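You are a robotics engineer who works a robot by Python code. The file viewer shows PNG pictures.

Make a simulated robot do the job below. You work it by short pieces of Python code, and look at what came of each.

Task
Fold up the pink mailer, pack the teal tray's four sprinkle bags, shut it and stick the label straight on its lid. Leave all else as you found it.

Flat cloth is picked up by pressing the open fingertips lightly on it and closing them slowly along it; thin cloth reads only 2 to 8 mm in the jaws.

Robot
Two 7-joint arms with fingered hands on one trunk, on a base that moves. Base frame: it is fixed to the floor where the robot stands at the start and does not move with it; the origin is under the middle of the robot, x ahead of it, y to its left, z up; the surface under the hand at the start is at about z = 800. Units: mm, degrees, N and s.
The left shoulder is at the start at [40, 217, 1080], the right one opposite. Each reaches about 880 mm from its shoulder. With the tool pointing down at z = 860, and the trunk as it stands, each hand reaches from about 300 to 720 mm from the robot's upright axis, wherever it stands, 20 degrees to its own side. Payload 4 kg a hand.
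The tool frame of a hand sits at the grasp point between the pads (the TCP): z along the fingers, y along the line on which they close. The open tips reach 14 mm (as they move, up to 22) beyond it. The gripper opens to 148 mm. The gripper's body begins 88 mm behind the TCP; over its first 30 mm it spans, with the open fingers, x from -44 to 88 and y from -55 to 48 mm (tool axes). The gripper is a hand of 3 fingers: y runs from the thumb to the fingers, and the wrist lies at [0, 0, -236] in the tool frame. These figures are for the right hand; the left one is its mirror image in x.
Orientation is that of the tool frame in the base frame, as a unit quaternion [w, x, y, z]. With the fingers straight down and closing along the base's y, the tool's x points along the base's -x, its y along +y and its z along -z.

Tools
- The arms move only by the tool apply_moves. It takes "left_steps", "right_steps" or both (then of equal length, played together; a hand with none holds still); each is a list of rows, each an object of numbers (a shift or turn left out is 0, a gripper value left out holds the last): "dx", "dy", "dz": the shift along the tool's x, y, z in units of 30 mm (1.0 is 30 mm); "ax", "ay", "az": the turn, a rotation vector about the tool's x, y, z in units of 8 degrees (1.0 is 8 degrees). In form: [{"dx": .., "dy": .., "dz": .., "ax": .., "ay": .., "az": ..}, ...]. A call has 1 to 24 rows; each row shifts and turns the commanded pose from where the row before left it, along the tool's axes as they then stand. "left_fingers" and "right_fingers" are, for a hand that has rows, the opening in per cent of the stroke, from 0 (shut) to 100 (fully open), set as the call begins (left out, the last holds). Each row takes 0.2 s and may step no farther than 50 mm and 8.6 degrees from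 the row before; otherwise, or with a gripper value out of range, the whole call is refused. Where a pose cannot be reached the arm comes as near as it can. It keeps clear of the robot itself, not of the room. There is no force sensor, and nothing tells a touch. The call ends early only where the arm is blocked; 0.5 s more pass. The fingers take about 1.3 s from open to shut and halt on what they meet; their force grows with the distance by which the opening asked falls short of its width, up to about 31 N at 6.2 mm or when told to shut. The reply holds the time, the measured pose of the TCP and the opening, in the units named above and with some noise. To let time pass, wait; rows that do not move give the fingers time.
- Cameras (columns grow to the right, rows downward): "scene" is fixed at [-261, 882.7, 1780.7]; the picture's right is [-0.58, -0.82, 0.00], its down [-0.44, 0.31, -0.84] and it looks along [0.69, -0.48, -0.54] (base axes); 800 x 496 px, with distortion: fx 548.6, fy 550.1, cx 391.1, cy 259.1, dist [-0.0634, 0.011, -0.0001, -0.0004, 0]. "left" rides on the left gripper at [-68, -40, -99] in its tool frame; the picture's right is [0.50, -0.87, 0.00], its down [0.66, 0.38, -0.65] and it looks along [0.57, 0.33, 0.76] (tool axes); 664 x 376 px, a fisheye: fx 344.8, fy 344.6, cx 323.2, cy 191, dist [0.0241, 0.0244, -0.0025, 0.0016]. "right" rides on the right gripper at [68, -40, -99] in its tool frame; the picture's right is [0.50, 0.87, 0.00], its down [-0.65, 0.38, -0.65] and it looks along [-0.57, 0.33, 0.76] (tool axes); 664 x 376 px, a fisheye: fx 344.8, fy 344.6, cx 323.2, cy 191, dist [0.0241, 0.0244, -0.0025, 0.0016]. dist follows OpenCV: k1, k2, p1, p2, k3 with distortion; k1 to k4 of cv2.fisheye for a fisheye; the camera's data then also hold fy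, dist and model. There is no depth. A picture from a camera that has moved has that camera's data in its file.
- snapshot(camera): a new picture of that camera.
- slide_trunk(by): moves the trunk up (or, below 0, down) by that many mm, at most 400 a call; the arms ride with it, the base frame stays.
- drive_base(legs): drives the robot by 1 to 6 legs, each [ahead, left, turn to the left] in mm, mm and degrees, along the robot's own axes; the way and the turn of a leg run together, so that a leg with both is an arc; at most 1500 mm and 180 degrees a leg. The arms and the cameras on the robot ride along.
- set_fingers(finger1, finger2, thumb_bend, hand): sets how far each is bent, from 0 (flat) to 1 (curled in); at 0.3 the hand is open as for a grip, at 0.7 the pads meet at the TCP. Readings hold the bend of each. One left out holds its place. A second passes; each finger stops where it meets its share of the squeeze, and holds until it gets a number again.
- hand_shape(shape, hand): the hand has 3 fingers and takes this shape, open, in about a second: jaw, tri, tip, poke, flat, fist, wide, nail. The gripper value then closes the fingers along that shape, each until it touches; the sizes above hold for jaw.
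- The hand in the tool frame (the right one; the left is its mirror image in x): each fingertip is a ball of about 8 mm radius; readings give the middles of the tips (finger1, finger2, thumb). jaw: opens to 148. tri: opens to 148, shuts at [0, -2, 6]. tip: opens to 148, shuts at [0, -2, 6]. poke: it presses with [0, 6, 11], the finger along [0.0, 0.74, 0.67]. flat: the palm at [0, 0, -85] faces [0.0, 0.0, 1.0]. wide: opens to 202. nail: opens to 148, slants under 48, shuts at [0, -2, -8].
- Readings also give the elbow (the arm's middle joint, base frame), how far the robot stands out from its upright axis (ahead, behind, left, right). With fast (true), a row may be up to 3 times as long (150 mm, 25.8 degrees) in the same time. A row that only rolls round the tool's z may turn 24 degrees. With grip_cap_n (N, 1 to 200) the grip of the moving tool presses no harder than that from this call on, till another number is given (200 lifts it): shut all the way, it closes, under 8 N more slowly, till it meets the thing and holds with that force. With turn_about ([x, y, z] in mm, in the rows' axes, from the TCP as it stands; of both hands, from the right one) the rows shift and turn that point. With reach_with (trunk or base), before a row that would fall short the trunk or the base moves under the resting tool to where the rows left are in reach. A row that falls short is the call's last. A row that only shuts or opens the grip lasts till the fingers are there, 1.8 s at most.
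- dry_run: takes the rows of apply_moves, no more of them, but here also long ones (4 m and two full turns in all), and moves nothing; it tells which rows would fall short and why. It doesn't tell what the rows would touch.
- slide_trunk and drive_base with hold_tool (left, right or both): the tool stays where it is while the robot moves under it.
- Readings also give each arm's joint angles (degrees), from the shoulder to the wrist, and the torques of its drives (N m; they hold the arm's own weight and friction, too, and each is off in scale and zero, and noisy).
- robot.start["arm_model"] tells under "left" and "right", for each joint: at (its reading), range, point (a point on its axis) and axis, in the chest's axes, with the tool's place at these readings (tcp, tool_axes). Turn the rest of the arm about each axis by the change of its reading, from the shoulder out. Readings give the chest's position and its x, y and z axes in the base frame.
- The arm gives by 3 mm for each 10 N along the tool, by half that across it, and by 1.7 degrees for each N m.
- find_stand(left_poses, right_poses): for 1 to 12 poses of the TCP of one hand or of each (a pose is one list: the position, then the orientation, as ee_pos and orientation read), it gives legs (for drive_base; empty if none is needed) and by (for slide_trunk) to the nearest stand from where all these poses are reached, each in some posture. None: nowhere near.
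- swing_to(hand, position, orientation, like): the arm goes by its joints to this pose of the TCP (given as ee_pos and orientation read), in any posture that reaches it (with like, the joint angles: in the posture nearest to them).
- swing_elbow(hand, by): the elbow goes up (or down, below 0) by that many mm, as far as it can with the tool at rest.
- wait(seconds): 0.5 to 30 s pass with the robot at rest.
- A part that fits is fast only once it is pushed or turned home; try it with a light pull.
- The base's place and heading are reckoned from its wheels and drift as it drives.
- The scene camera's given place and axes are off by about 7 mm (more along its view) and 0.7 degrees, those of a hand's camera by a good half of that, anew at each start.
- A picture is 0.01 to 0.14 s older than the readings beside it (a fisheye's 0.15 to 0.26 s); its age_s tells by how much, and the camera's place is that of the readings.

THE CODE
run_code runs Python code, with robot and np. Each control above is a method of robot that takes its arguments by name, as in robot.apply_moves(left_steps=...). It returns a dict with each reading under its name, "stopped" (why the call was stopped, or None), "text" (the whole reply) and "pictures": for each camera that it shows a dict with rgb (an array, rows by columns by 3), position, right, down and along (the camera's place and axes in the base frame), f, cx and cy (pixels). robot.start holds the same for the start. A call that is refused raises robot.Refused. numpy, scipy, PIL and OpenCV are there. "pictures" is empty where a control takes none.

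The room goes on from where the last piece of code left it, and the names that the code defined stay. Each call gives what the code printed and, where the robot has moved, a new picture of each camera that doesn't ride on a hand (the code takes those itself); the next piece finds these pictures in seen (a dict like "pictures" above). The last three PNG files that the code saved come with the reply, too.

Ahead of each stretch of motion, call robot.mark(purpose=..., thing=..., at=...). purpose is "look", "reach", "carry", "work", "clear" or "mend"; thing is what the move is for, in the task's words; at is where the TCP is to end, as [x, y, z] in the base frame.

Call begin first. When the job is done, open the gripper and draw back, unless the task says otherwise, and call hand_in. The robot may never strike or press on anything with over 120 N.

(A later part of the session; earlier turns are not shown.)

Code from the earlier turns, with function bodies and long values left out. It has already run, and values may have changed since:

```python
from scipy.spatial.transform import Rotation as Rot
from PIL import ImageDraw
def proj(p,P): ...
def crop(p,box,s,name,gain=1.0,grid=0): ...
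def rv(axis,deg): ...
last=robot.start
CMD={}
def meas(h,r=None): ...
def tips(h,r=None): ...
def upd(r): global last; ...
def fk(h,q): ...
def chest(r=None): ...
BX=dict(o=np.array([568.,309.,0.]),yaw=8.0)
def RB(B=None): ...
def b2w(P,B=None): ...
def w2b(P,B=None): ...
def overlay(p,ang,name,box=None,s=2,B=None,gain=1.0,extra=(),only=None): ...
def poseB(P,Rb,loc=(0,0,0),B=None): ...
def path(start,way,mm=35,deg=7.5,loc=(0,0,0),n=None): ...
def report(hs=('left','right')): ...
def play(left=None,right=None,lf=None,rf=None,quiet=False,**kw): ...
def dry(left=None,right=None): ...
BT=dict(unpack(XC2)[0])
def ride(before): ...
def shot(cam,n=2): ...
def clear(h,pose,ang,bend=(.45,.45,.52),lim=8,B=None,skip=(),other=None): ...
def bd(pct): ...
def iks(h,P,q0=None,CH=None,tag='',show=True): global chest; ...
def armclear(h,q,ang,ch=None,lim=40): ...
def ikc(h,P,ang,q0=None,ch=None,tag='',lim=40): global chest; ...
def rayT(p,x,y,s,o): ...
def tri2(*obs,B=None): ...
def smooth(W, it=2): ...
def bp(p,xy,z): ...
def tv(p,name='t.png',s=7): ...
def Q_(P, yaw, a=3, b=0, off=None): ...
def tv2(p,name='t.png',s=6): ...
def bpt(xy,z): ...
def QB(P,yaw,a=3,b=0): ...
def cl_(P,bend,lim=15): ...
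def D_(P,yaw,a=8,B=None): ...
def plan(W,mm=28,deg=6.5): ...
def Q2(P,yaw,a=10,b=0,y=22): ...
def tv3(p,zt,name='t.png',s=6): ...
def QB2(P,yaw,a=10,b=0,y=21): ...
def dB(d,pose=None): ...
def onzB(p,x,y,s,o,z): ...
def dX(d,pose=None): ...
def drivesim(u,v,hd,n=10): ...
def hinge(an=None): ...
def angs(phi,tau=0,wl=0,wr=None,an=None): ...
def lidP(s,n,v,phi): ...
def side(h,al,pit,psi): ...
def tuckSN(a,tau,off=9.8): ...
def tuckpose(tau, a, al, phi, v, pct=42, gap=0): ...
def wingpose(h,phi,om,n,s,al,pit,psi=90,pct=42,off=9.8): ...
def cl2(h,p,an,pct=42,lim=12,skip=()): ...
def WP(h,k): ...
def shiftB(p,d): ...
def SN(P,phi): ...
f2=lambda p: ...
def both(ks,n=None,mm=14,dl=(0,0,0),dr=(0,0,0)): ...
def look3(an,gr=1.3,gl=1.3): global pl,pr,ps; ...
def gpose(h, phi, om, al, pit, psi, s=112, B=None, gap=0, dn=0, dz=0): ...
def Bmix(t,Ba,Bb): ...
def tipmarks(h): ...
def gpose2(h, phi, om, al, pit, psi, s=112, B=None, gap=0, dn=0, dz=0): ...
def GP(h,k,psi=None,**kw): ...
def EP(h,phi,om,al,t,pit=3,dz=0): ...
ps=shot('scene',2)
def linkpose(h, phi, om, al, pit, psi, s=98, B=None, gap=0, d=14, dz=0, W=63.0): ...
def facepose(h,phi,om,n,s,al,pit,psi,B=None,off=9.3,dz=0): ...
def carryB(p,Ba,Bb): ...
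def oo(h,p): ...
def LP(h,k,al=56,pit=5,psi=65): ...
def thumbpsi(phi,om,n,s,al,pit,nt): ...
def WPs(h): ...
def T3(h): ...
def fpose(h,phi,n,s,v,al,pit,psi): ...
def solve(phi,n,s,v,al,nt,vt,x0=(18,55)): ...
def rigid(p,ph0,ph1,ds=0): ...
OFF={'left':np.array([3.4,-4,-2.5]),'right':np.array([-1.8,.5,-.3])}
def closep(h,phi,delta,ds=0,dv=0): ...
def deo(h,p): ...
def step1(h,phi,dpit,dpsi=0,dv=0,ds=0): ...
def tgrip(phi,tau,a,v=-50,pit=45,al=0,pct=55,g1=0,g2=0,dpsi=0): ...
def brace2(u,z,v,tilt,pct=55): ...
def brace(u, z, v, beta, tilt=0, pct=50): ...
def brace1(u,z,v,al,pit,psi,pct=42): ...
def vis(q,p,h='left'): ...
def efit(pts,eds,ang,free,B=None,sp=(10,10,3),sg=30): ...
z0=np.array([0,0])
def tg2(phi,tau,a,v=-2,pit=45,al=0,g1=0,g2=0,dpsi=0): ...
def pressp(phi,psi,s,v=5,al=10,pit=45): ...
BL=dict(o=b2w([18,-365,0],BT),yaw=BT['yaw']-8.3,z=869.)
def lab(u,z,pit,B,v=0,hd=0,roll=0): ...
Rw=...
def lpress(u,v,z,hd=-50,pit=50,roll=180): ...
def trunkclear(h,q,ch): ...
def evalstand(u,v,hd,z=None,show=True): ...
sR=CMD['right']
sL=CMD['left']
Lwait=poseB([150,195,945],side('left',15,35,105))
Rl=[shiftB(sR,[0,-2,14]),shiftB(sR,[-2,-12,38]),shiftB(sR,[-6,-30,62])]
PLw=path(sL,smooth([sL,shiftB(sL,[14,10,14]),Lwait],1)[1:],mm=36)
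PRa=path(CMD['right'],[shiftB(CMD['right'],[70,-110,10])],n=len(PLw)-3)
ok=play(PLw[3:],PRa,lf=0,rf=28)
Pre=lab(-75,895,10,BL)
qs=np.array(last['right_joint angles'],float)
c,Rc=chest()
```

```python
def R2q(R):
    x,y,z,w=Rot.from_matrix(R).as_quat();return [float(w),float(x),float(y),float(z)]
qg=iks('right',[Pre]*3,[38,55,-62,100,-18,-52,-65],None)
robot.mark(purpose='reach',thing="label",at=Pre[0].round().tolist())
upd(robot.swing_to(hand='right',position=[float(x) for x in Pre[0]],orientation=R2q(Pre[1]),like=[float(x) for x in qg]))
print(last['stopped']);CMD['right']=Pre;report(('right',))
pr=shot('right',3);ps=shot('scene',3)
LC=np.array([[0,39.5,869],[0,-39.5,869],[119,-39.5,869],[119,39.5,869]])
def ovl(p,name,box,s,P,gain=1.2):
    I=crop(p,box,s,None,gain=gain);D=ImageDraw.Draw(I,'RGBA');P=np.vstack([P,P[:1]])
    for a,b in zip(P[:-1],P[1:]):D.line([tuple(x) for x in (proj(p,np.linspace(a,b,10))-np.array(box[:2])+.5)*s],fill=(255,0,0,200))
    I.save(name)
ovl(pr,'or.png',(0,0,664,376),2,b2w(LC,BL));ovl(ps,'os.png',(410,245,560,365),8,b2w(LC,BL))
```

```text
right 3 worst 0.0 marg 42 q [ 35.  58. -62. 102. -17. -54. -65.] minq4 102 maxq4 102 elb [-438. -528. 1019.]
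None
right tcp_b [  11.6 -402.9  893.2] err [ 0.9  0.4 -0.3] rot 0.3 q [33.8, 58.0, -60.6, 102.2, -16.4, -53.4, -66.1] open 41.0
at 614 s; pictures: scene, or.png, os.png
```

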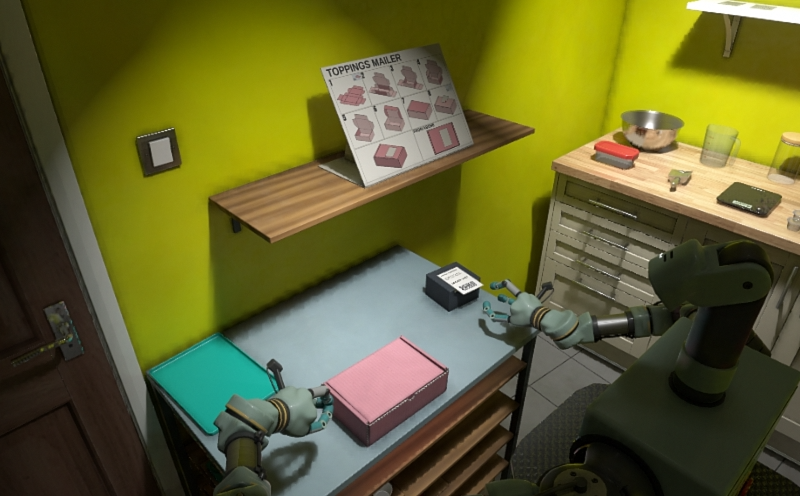

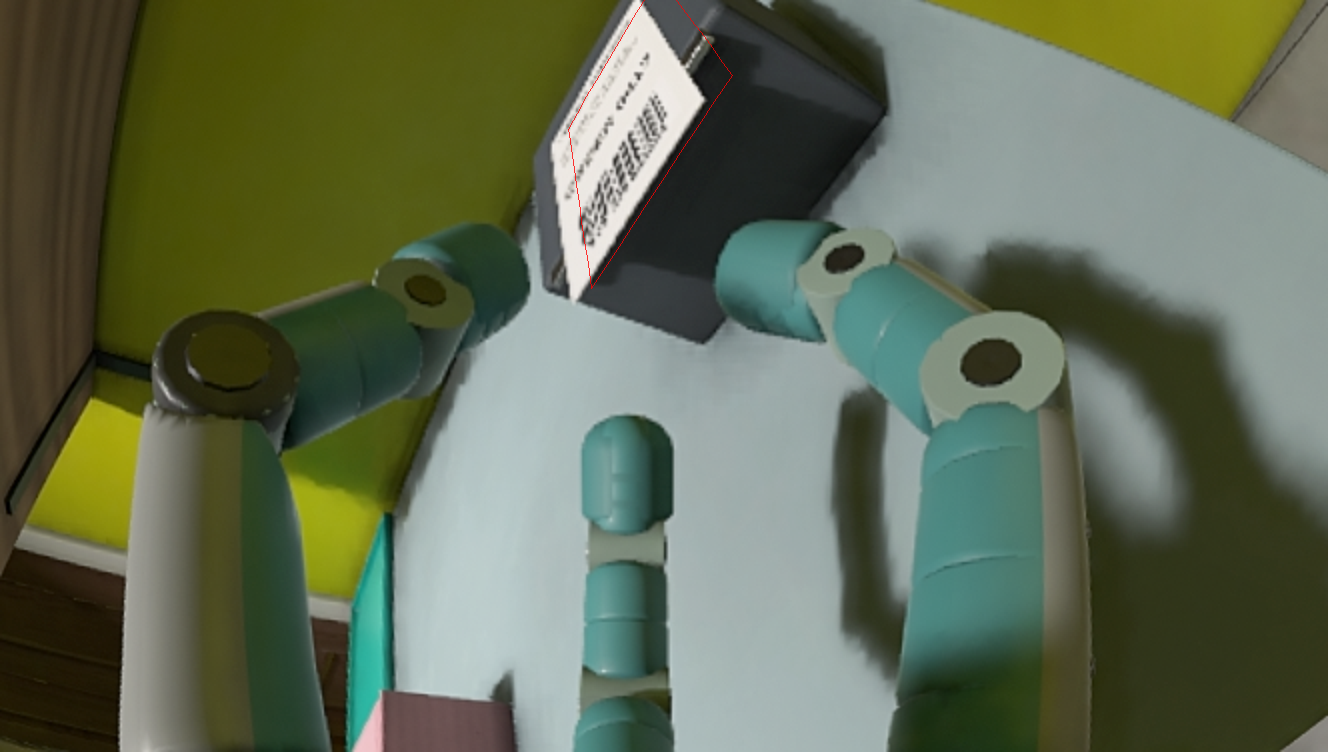

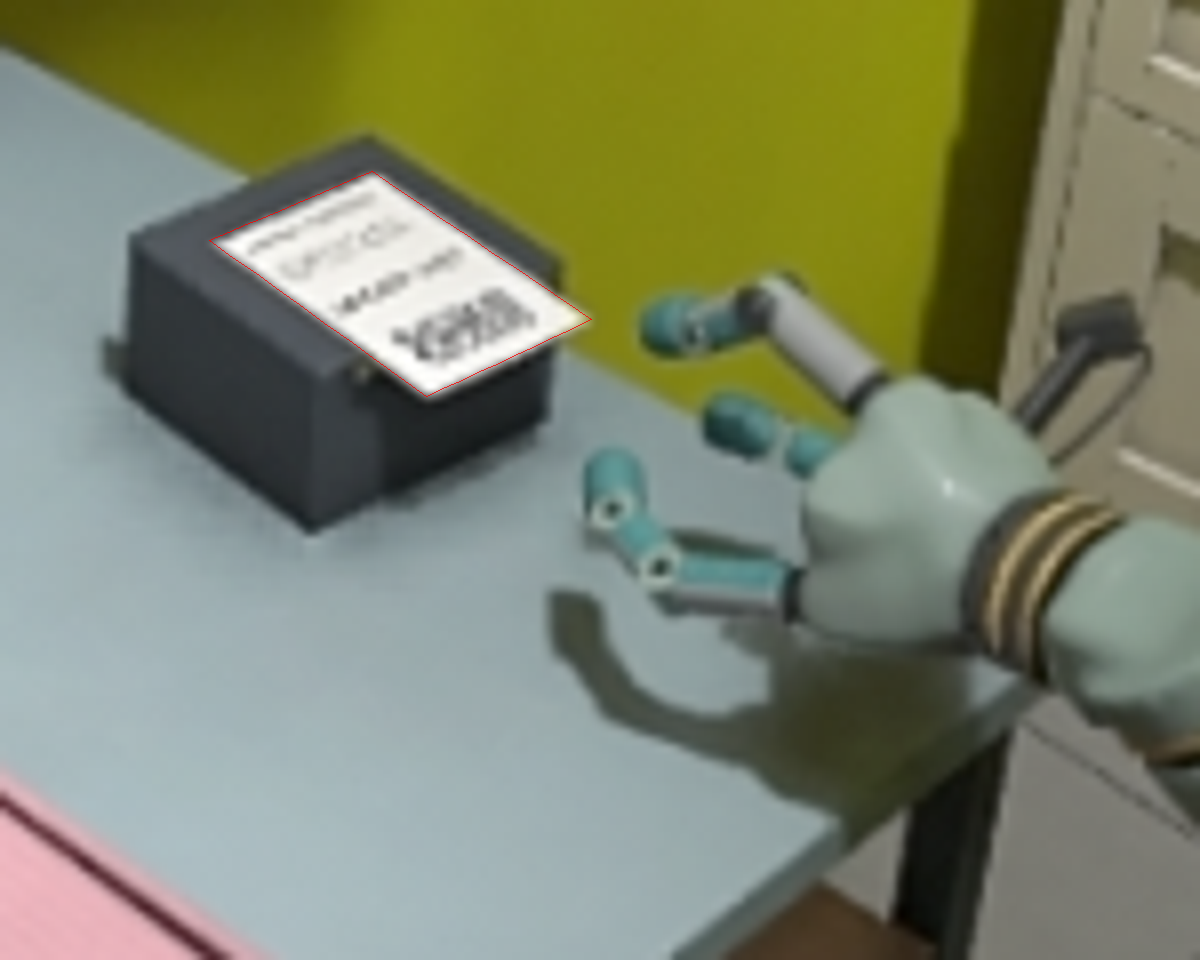

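```python
crop(pr,(250,0,460,185),6,'c1.png',gain=1.5)
oD=np.array([410,245])
for nm,a,b in [('nl',(573,302),(426,396)),('nr',(705,99),(591,319)),('fl',(552,147),(211,241)),('bfl',(704,343),(313,534)),('bfr',(887,108),(548,416)),('tfl',(547,287),(317,380))]:
    print(nm,tri2((pr,*a,2,z0),(ps,*b,8,oD),B=BL))
for a in [(704,343),(887,108)]:
    c_,d=rayT(pr,*a,2,z0);print(w2b(c_+d*(799.3-c_[2])/d[2],BL).round(1))
# scene check on the hand's tips
for t in tips('right'):print((proj(ps,np.array([t]))[0]-oD+.5)*8)
```

```text
nl (array([ -4.1,  44. , 873.7]), [0.1, 0.1])
nr (array([ -6.6, -32. , 875.4]), [0.7, 0.7])
fl (array([110.4,  46.5, 875. ]), [1.1, 1.1])
bfl (array([ 27.3,  63.5, 802.3]), [0.2, 0.2])
bfr (array([ 28.6, -52.5, 803.3]), [0.2, 0.2])
tfl (array([ 29.3,  64.9, 870.6]), [0.8, 0.8])
[ 31.8  66.4 799.3]
[ 33.9 -52.  799.3]
[716.3 420.8]
[611.4 469.3]
[664.5 333.3]
at 614 s; pictures: c1.png
```

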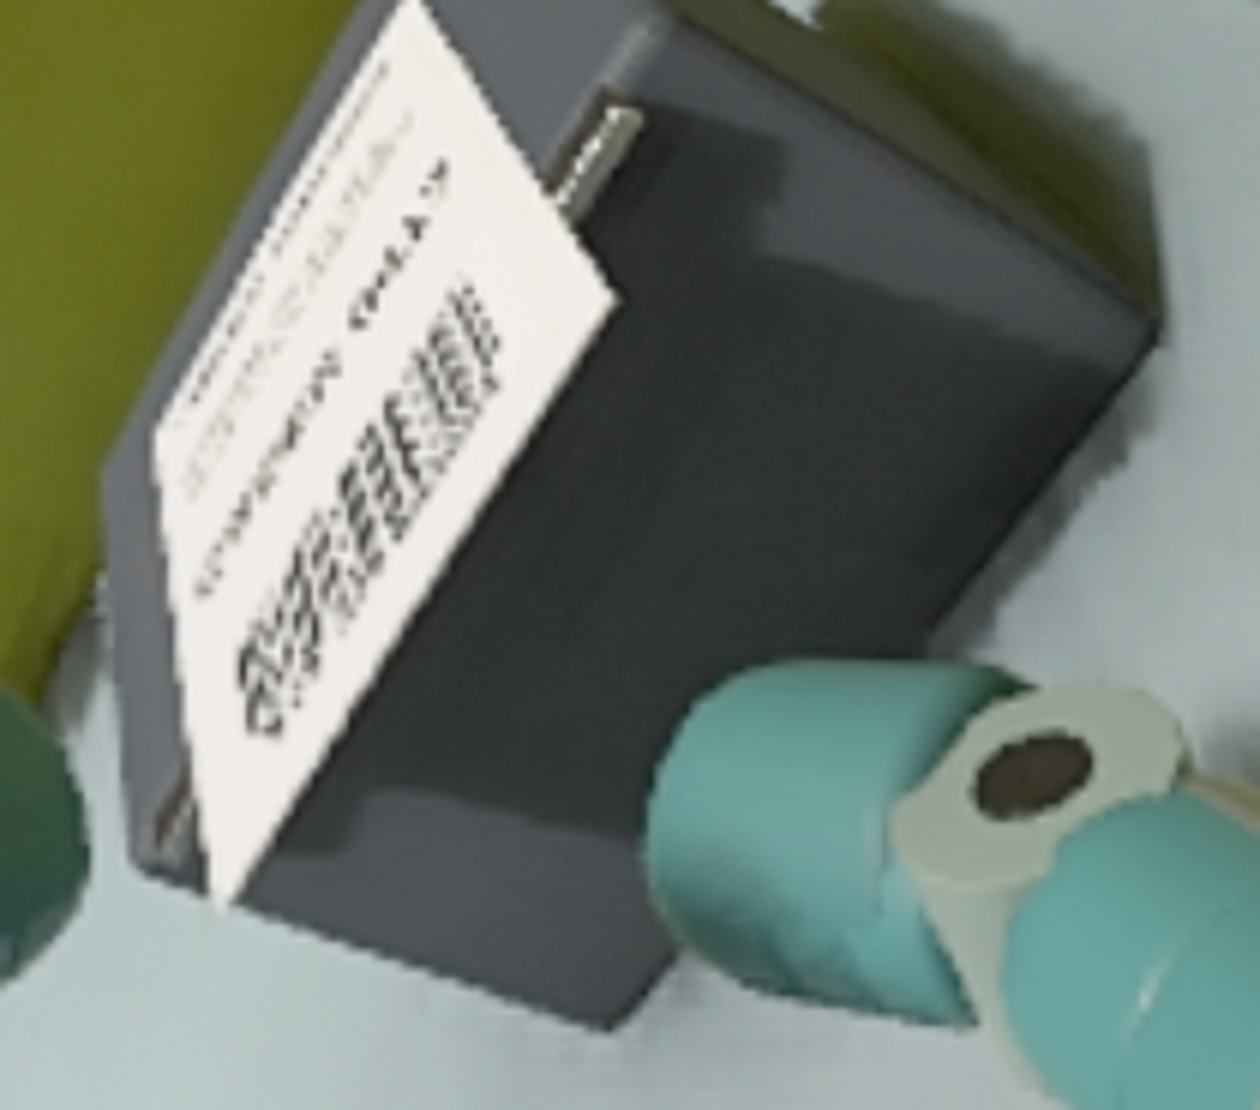

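```python
BL=dict(o=b2w([-3.5,6,0],BL),yaw=BL['yaw']+.3,z=873.5);LZ=873.5
LC=np.array([[0,38,LZ],[0,-38,LZ],[115,-38,LZ],[115,38,LZ]])
prA=pr
PR=path(CMD['right'],[lab(-48,LZ+4,5,BL),lab(-24,LZ,3,BL)],mm=22)
robot.mark(purpose='reach',thing="label",at=lab(13,LZ,3,BL)[0].round().tolist())
play(None,PR)
pr=shot('right',3);ps=shot('scene',3)
ovl(pr,'or.png',(0,0,664,376),2,b2w(LC,BL));ovl(ps,'os.png',(410,245,560,365),8,b2w(LC,BL))
print(w2b(tips('right'),BL).round(1))
```

```text
right tcp_b [  56.8 -405.3  872.2] err [-2.1 -2.3  1. ] rot 0.4 q [33.6, 48.8, -58.2, 85.2, -37.8, -45.4, -55.2] open 41.0
[[-27.4 -26.2 857.5]
 [-26.1  22.5 857.7]
 [-25.   -2.8 900.3]]
at 615 s; pictures: scene, or.png, os.png
```

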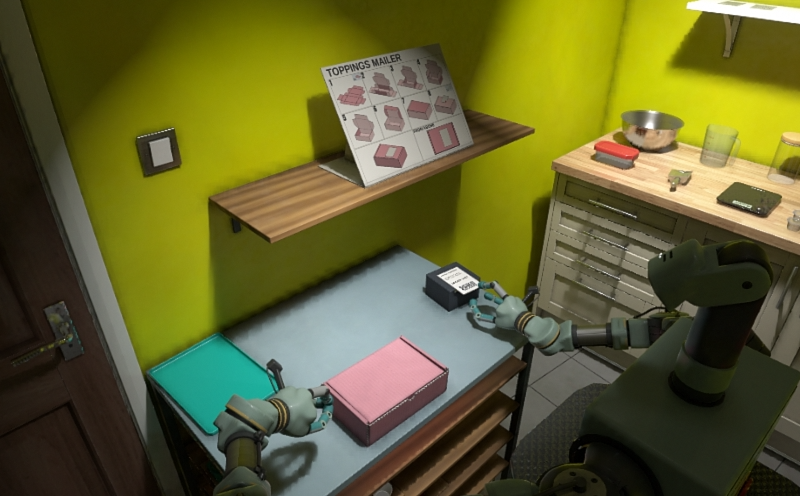

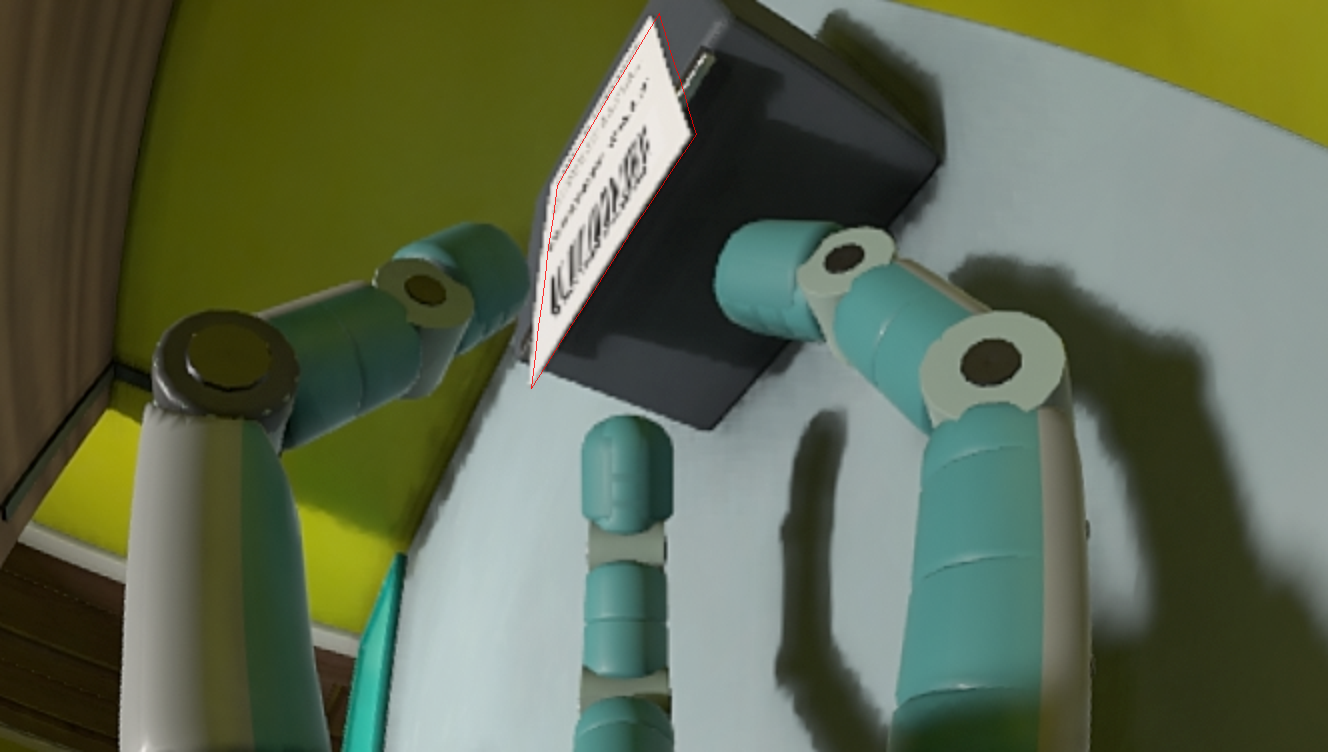

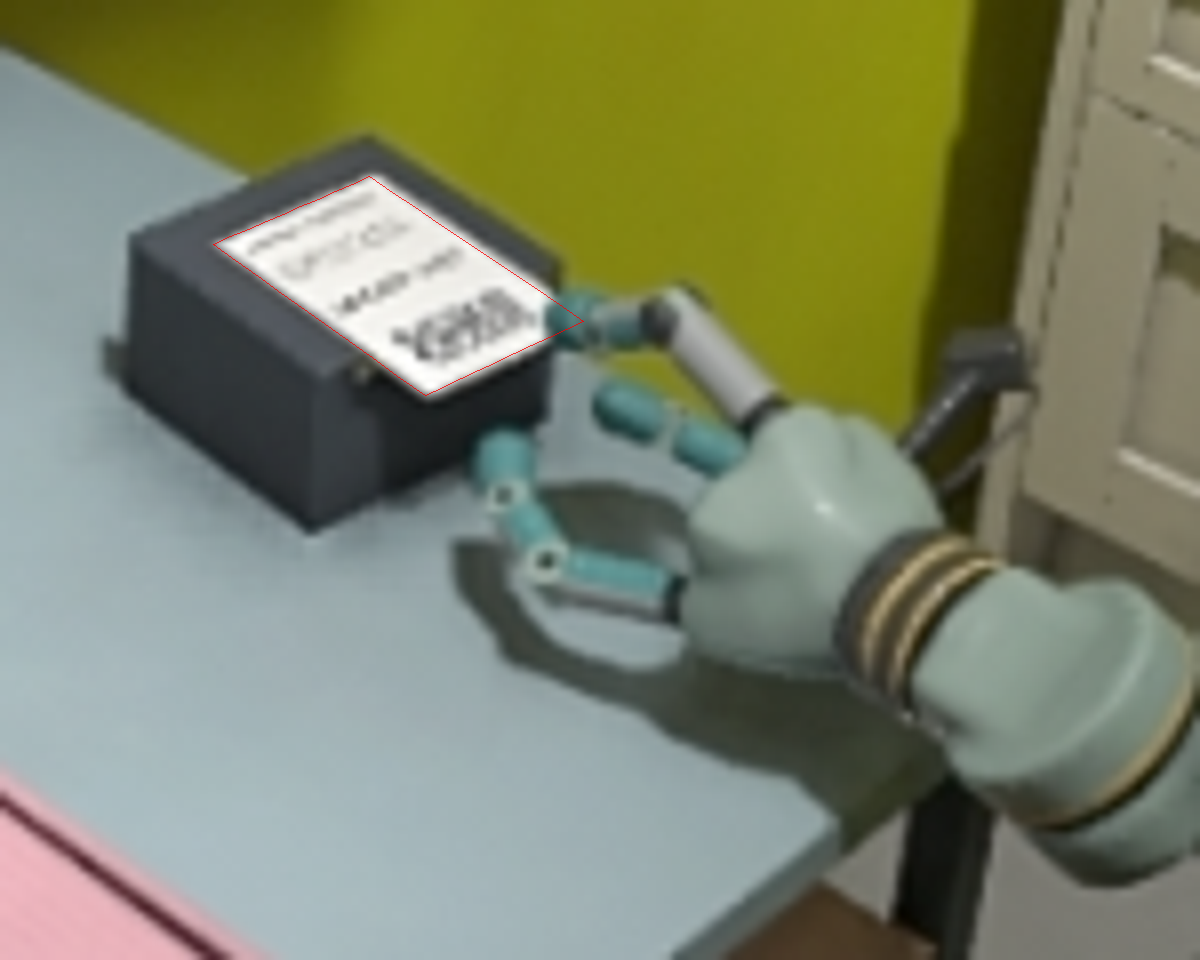

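```python
for a,b in [((573,302),(531,388)),((705,99),(694,134)),((552,147),(550,187))]:print(tri2((prA,*a,2,z0),(pr,*b,2,z0),B=BL))
OFF['right']=np.array([2.,2.2,-1.])
PR=[oo('right',lab(u,LZ+.3,3,BL)) for u in (-10,3,13)]
robot.mark(purpose='reach',thing="label",at=PR[-1][0].round().tolist())
play(None,PR)
pr=shot('right',2);ovl(pr,'c1.png',(0,0,664,376),2,b2w(LC,BL));print(w2b(tips('right'),BL).round(1))
```

```text
(array([  0.6,  38.5, 873.5]), [0.1, 0.1])
(array([ -1.4, -37.7, 874.2]), [0.5, 0.5])
(array([103.7,  35.4, 877. ]), [0.9, 0.9])
right tcp_b [  95.9 -406.8  869.3] err [-1.7 -1.8 -1.2] rot 0.4 q [38.4, 44.1, -58.8, 75.1, -41.6, -39.5, -54.3] open 41.0
[[ 11.7 -23.3 854.6]
 [ 12.9  25.4 854.8]
 [ 14.1   0.1 897.3]]
at 616 s; pictures: scene, c1.png
```

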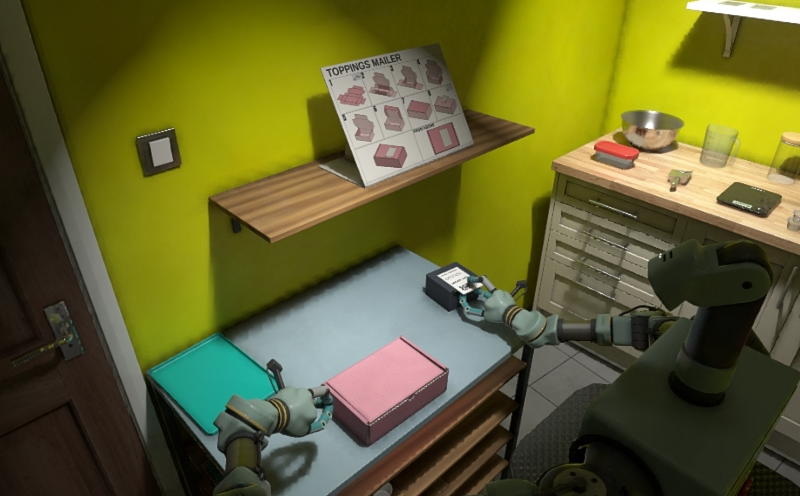

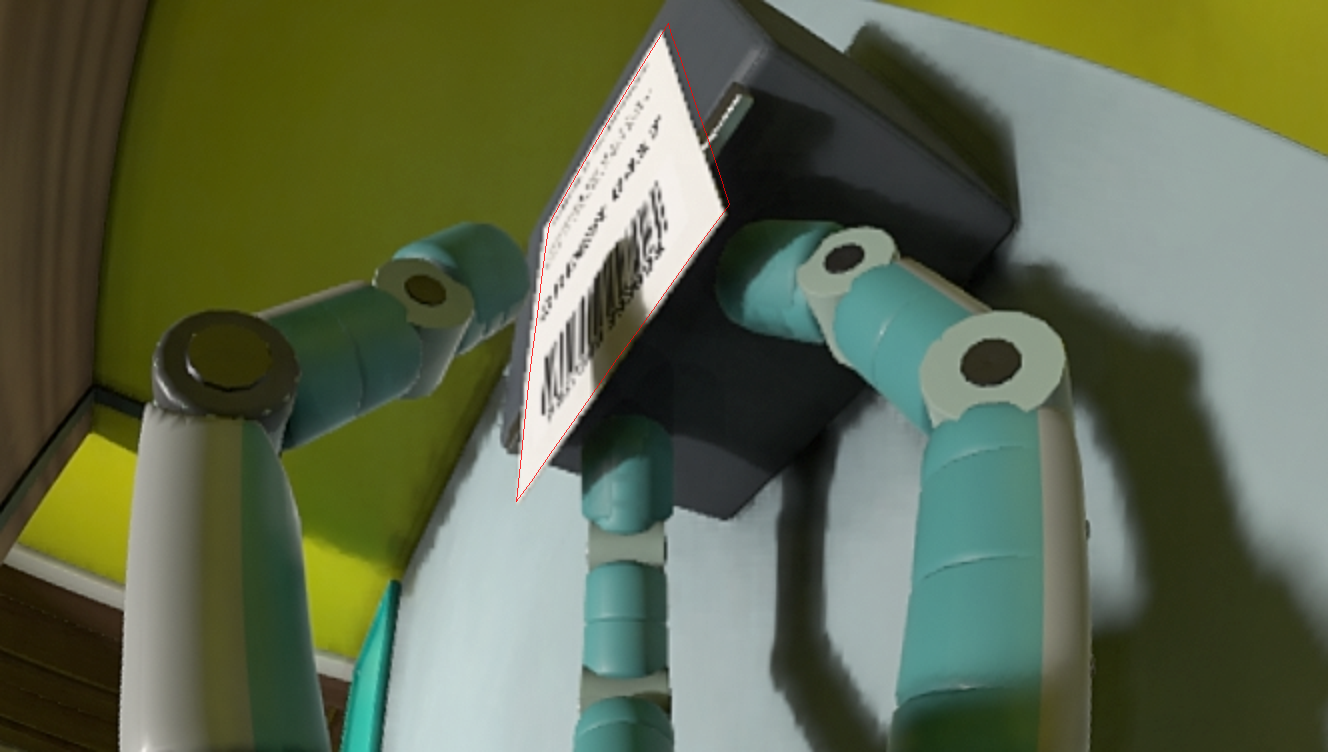

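```python
g=shiftB(CMD['right'],[0,0,2.3])
robot.mark(purpose='reach',thing="label",at=g[0].round().tolist())
play(None,[g,g,g,g],rf=0,grip_cap_n=15)
pr=shot('right',2);ps=shot('scene',2)
ovl(pr,'c1.png',(0,0,664,376),2,b2w(LC,BL));ovl(ps,'os.png',(410,245,560,365),8,b2w(LC,BL));print(w2b(tips('right'),BL).round(1),last['right_bend'],last['right_fingertips'])
```

```text
right tcp_b [  97.5 -406.   872.7] err [-0.1 -1.  -0.1] rot 0.5 q [38.7, 44.2, -58.9, 75.5, -40.8, -39.6, -54.9] open 2.9
[[ 14.2  -8.3 866.3]
 [ 15.3  10.  867.3]
 [ 15.1   1.1 881.7]] [0.68, 0.69, 0.69] [[9.7, 6.0, 6.0], [-8.6, 5.0, 6.9], [0.3, -9.4, 5.9]]
at 617 s; pictures: scene, c1.png, os.png
```

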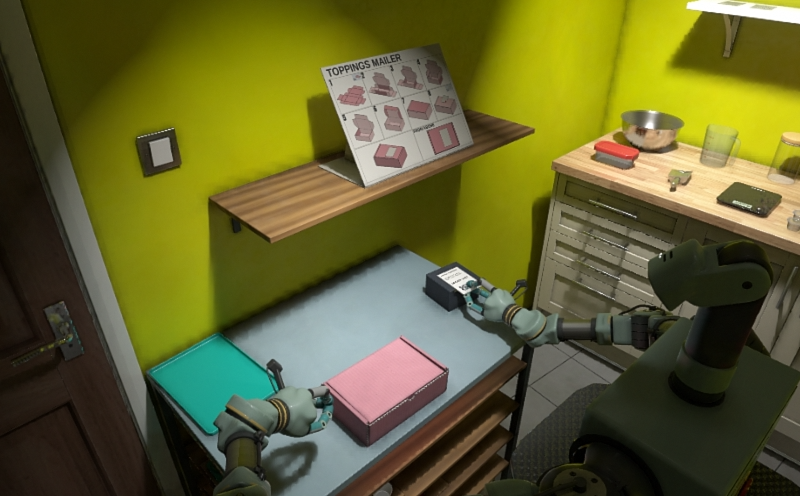

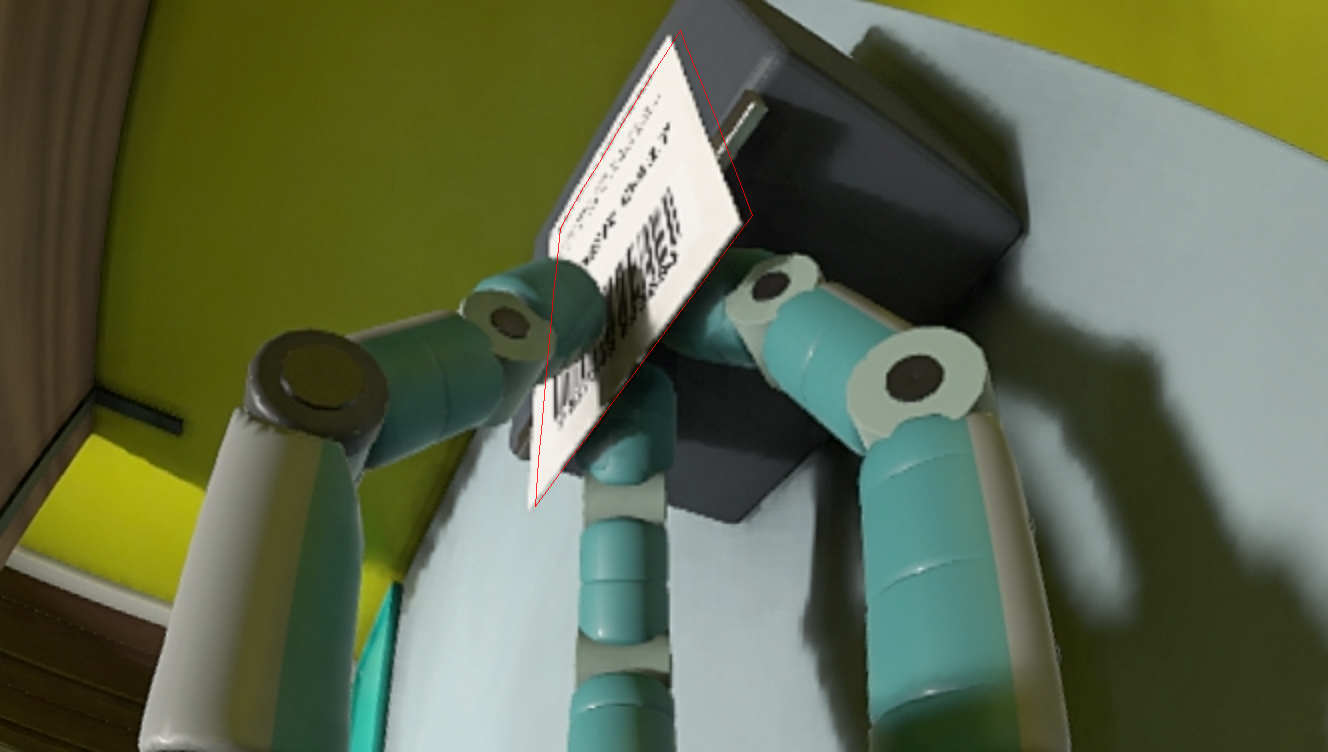

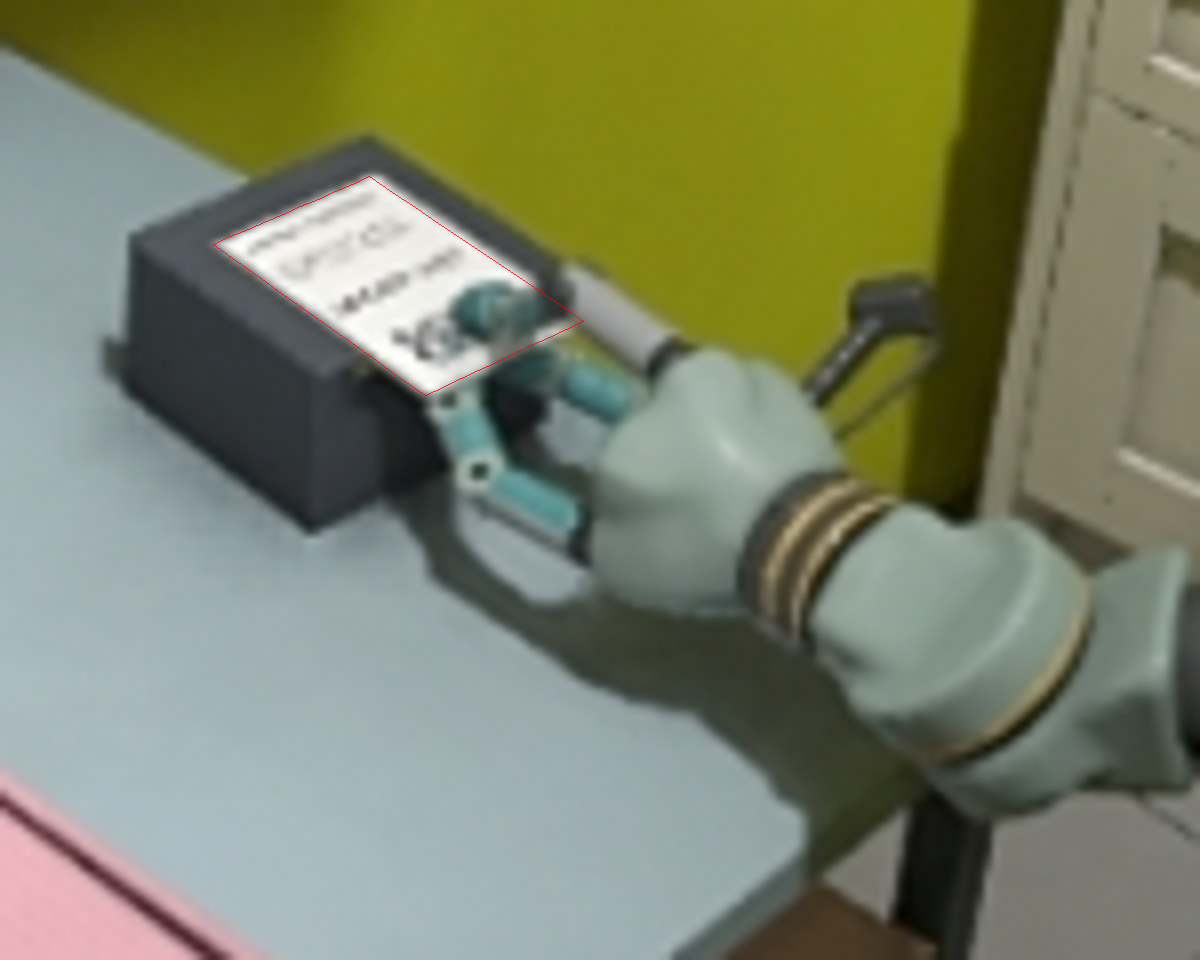

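```python
Gp=(CMD['right'][0].copy(),CMD['right'][1].copy())
def peel(th,up=0,back=0):
    H=b2w([115,0,LZ],BL);Rr=rv(RB(BL)@np.array([0,1.,0]),th)
    return H+Rr@(Gp[0]-H)+RB(BL)@np.array([-back,0,up]),Rr@Gp[1]
PR=[peel(t) for t in (3,6,9,12)]
print(w2b(PR[-1][0],BL))
robot.mark(purpose='work',thing="label",at=PR[-1][0].round().tolist())
play(None,PR)
pr=shot('right',2);ps=shot('scene',2)
ovl(pr,'c1.png',(0,0,664,376),2,b2w(LC,BL));ovl(ps,'os.png',(410,245,560,365),8,b2w(LC,BL));print(w2b(tips('right'),BL).round(1),last['right_bend'],last['right_fingertips'])
```

```text
[ 10.8   2.4 895. ]
right tcp_b [  96.8 -407.6  899.9] err [-3.  -2.4  4.9] rot 0.4 q [49.7, 50.7, -68.5, 85.0, -5.0, -43.3, -77.0] open 0.1
[[ 12.8  -6.3 894.8]
 [ 12.2   2.9 891. ]
 [ 13.8  -1.1 903.9]] [0.71, 0.7, 0.71] [[6.0, 3.7, 5.9], [-3.2, 7.6, 6.2], [0.8, -5.3, 4.5]]
at 619 s; pictures: scene, c1.png, os.png
```

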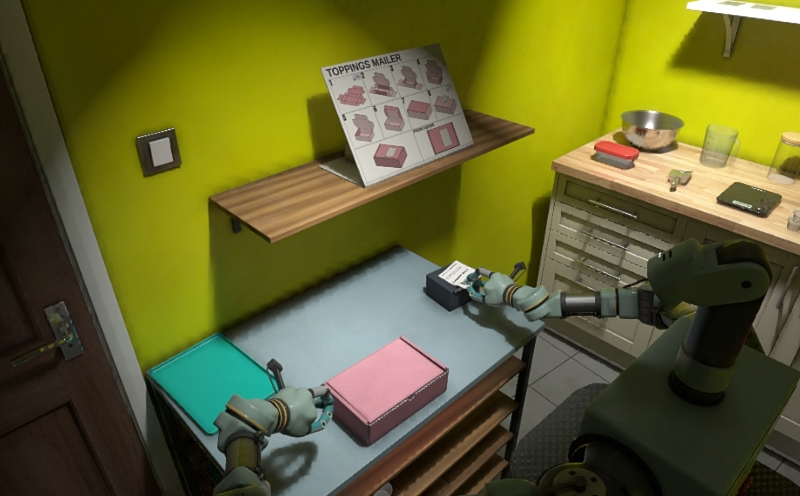

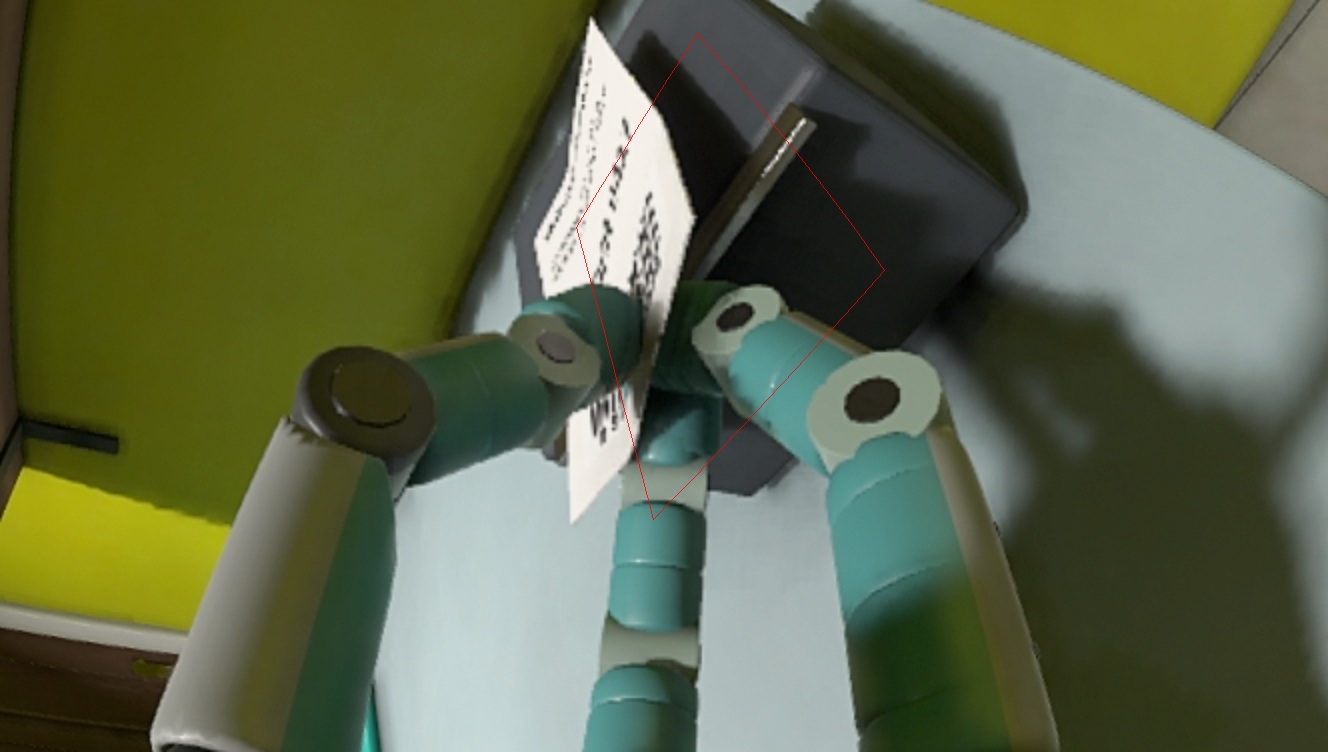

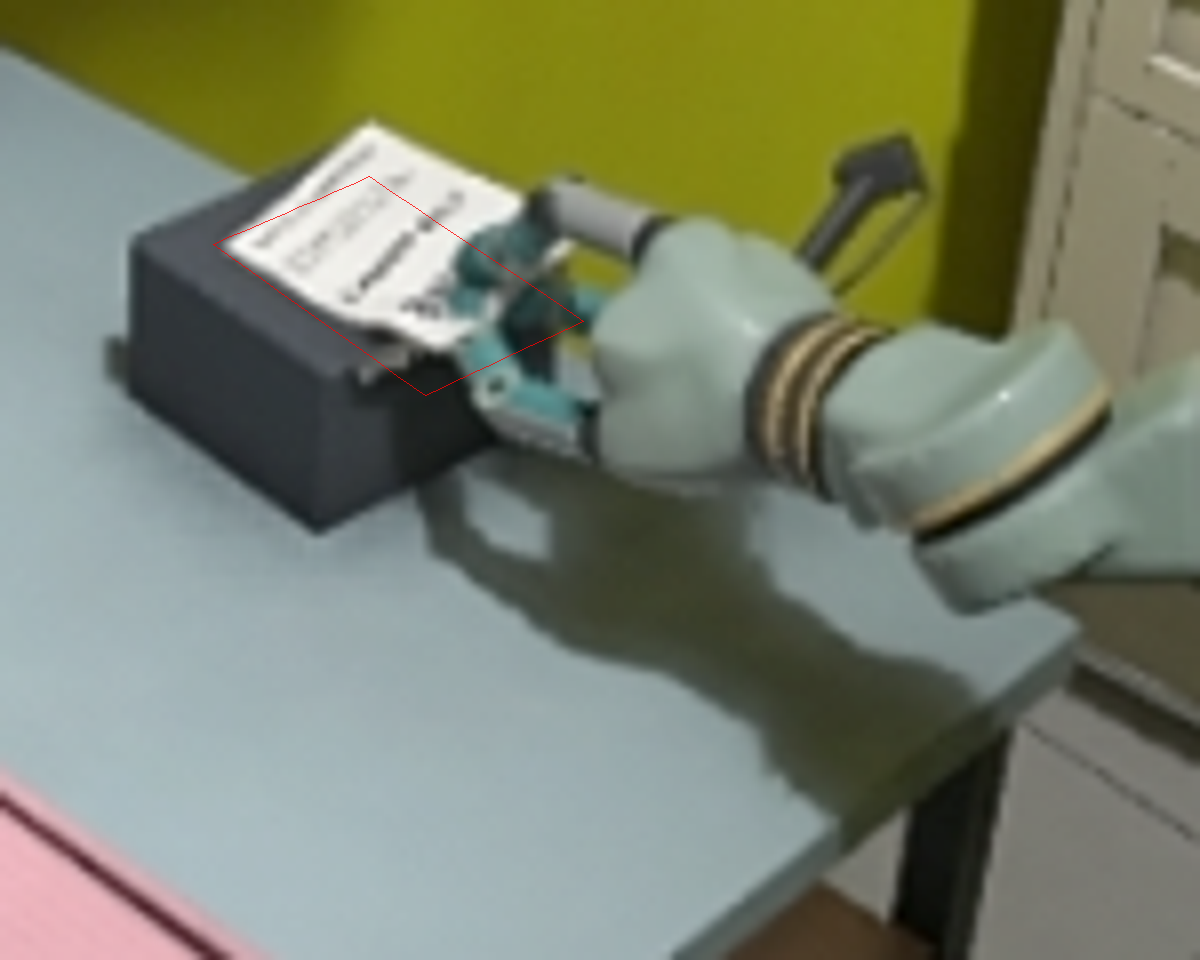

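```python
m=meas('right')
for nm,a,b in [('fr',(591,17),(371,121)),('fl',(533,243),(218,246)),('nl',(571,524),(455,352)),('nr',(697,217),(572,245))]:
    X,e=tri2((pr,*a,2,z0),(ps,*b,8,oD),B=BL);print(nm,X,e,((b2w(X,BL)-m[0])@m[1]).round(1))
crop(pr,(240,0,420,280),4.5,'c1.png',gain=1.2)
ps=shot('scene',6);crop(ps,(425,250,505,320),14,'c2.png');
```

```text
fr [107.4 -29.5 906. ] [0.5, 0.5] [ 28.7 -31.2  94.6]
fl [104.8  45.1 885.2] [3.2, 3.2] [-46.  -10.6  96.9]
nl [ -7.7  34.1 896.7] [1.5, 1.5] [-34.3   7.1 -14.7]
nr [  3.4 -31.2 907.5] [0.4, 0.4] [31.  -6.1 -6.3]
at 619 s; pictures: c1.png, c2.png
```

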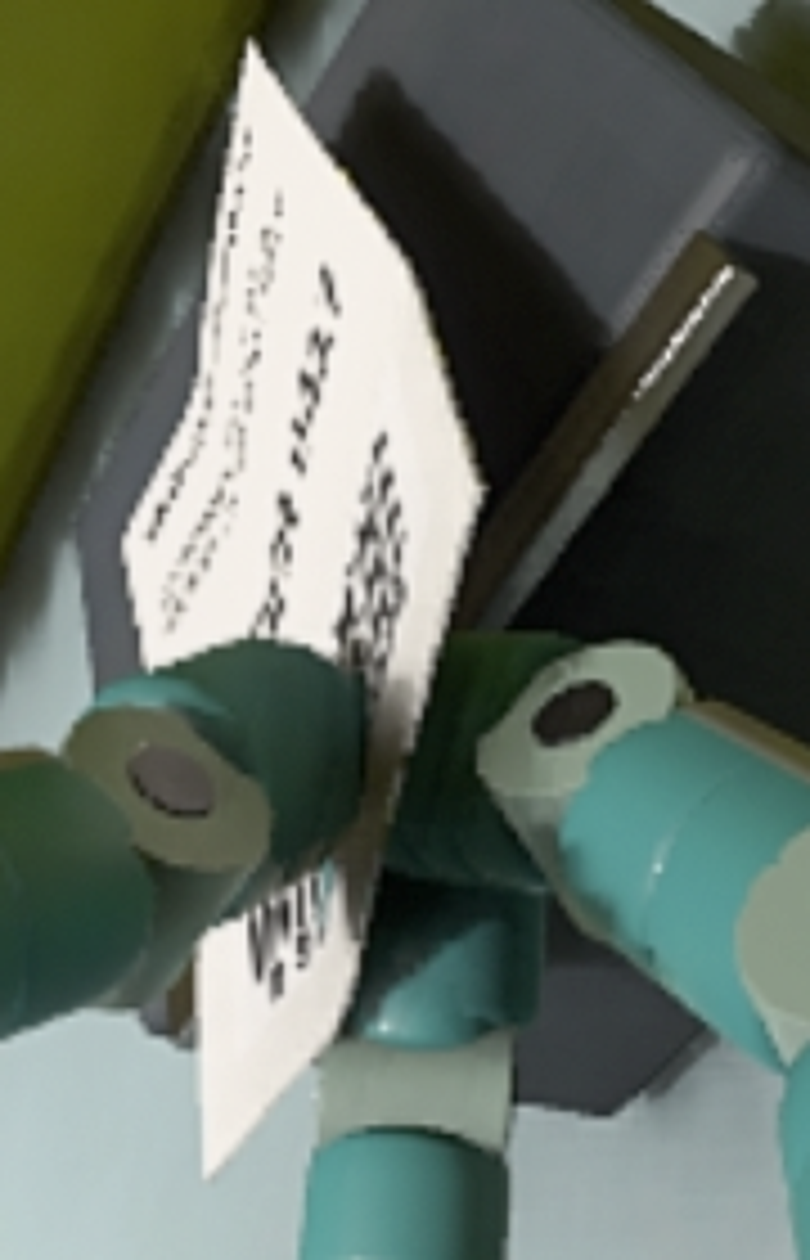

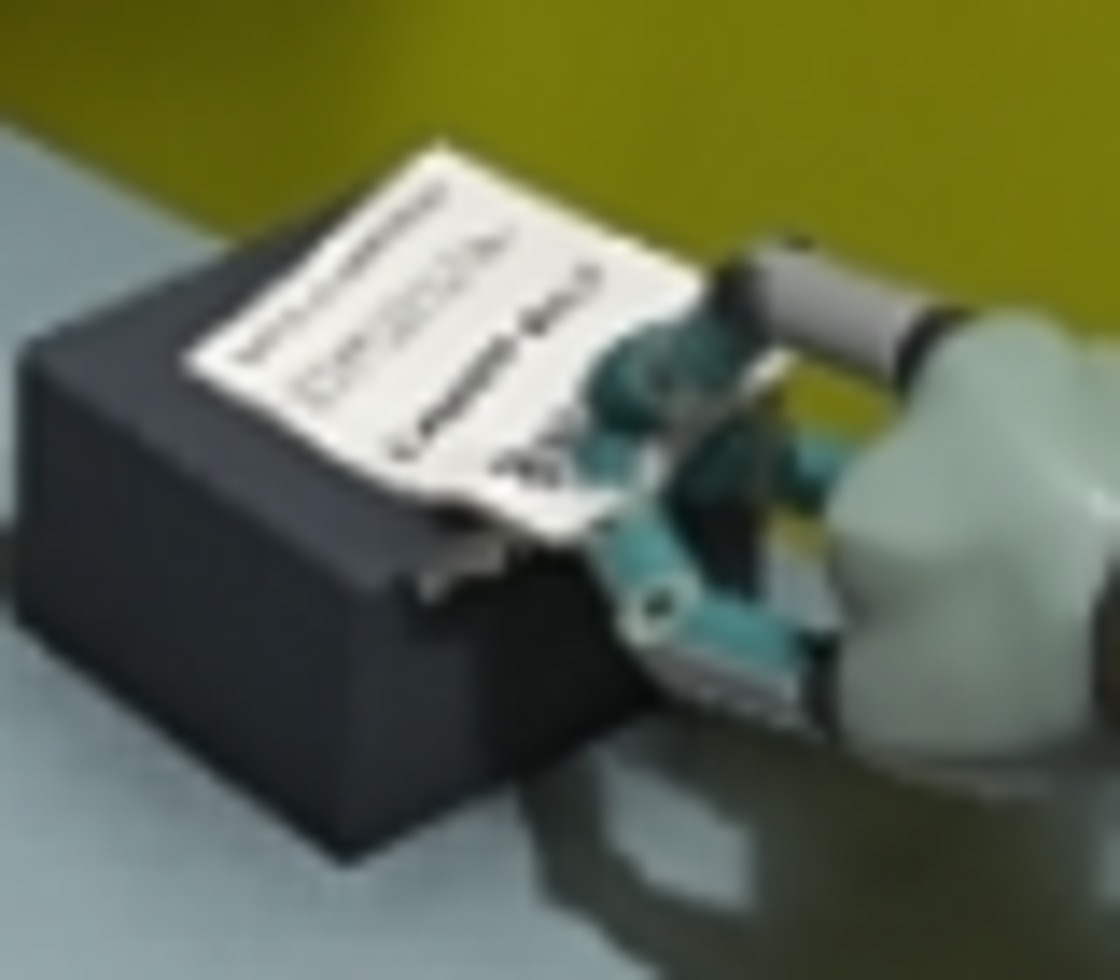

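```python
W=[lab(12,925,16,BL,v=4,roll=6),lab(0,945,18,BL,v=30,roll=12)]
Hov=lab(-46,930,20,BX,v=-19,roll=13)
PRc=path(CMD['right'],smooth([CMD['right']]+W+[lab(-30,945,20,BX,v=-140,roll=13),Hov],1)[1:],mm=32)
ikc('right',PRc,angs(0,90,90))
print([w2b(p[0]).round().tolist() for p in PRc]);dry(right=PRc)
robot.mark(purpose='carry',thing="label",at=Hov[0].round().tolist())
play(None,PRc[:2])
pr=shot('right',2);ps=shot('scene',2)
crop(pr,(0,0,664,376),2,'c1.png',gain=1.2);crop(ps,(410,235,560,355),8,'os.png');print(last['right_bend'],last['right_fingertips'])
```

```text
right 15 worst 0.0 marg 23 q4 88..121 [  36.    9.  -63.  113.    9. -108.  -72.] elb [-347. -267.  905.] {}
[[94.0, -400.0, 923.0], [86.0, -378.0, 940.0], [72.0, -351.0, 942.0], [59.0, -324.0, 944.0], [45.0, -298.0, 945.0], [32.0, -271.0, 945.0], [18.0, -244.0, 945.0], [4.0, -218.0, 945.0], [-9.0, -191.0, 944.0], [-20.0, -163.0, 943.0], [-31.0, -135.0, 942.0], [-41.0, -107.0, 941.0], [-45.0, -77.0, 937.0], [-49.0, -48.0, 933.0], [-53.0, -18.0, 930.0]]
every row is in reach
right fingertips at the last pose, as now bent (base frame): [[452.0, 325.0, 923.0], [452.0, 335.0, 921.0], [455.0, 329.0, 933.0]]
right tcp_b [  86.4 -377.2  940.8] err [0.7 0.5 1.1] rot 0.3 q [52.6, 52.3, -66.5, 95.5, 10.8, -53.8, -75.2] open 0.1
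[0.71, 0.7, 0.71] [[6.0, 3.7, 5.9], [-3.5, 9.1, 7.4], [0.8, -5.3, 4.5]]
at 620 s; pictures: scene, c1.png, os.png
```

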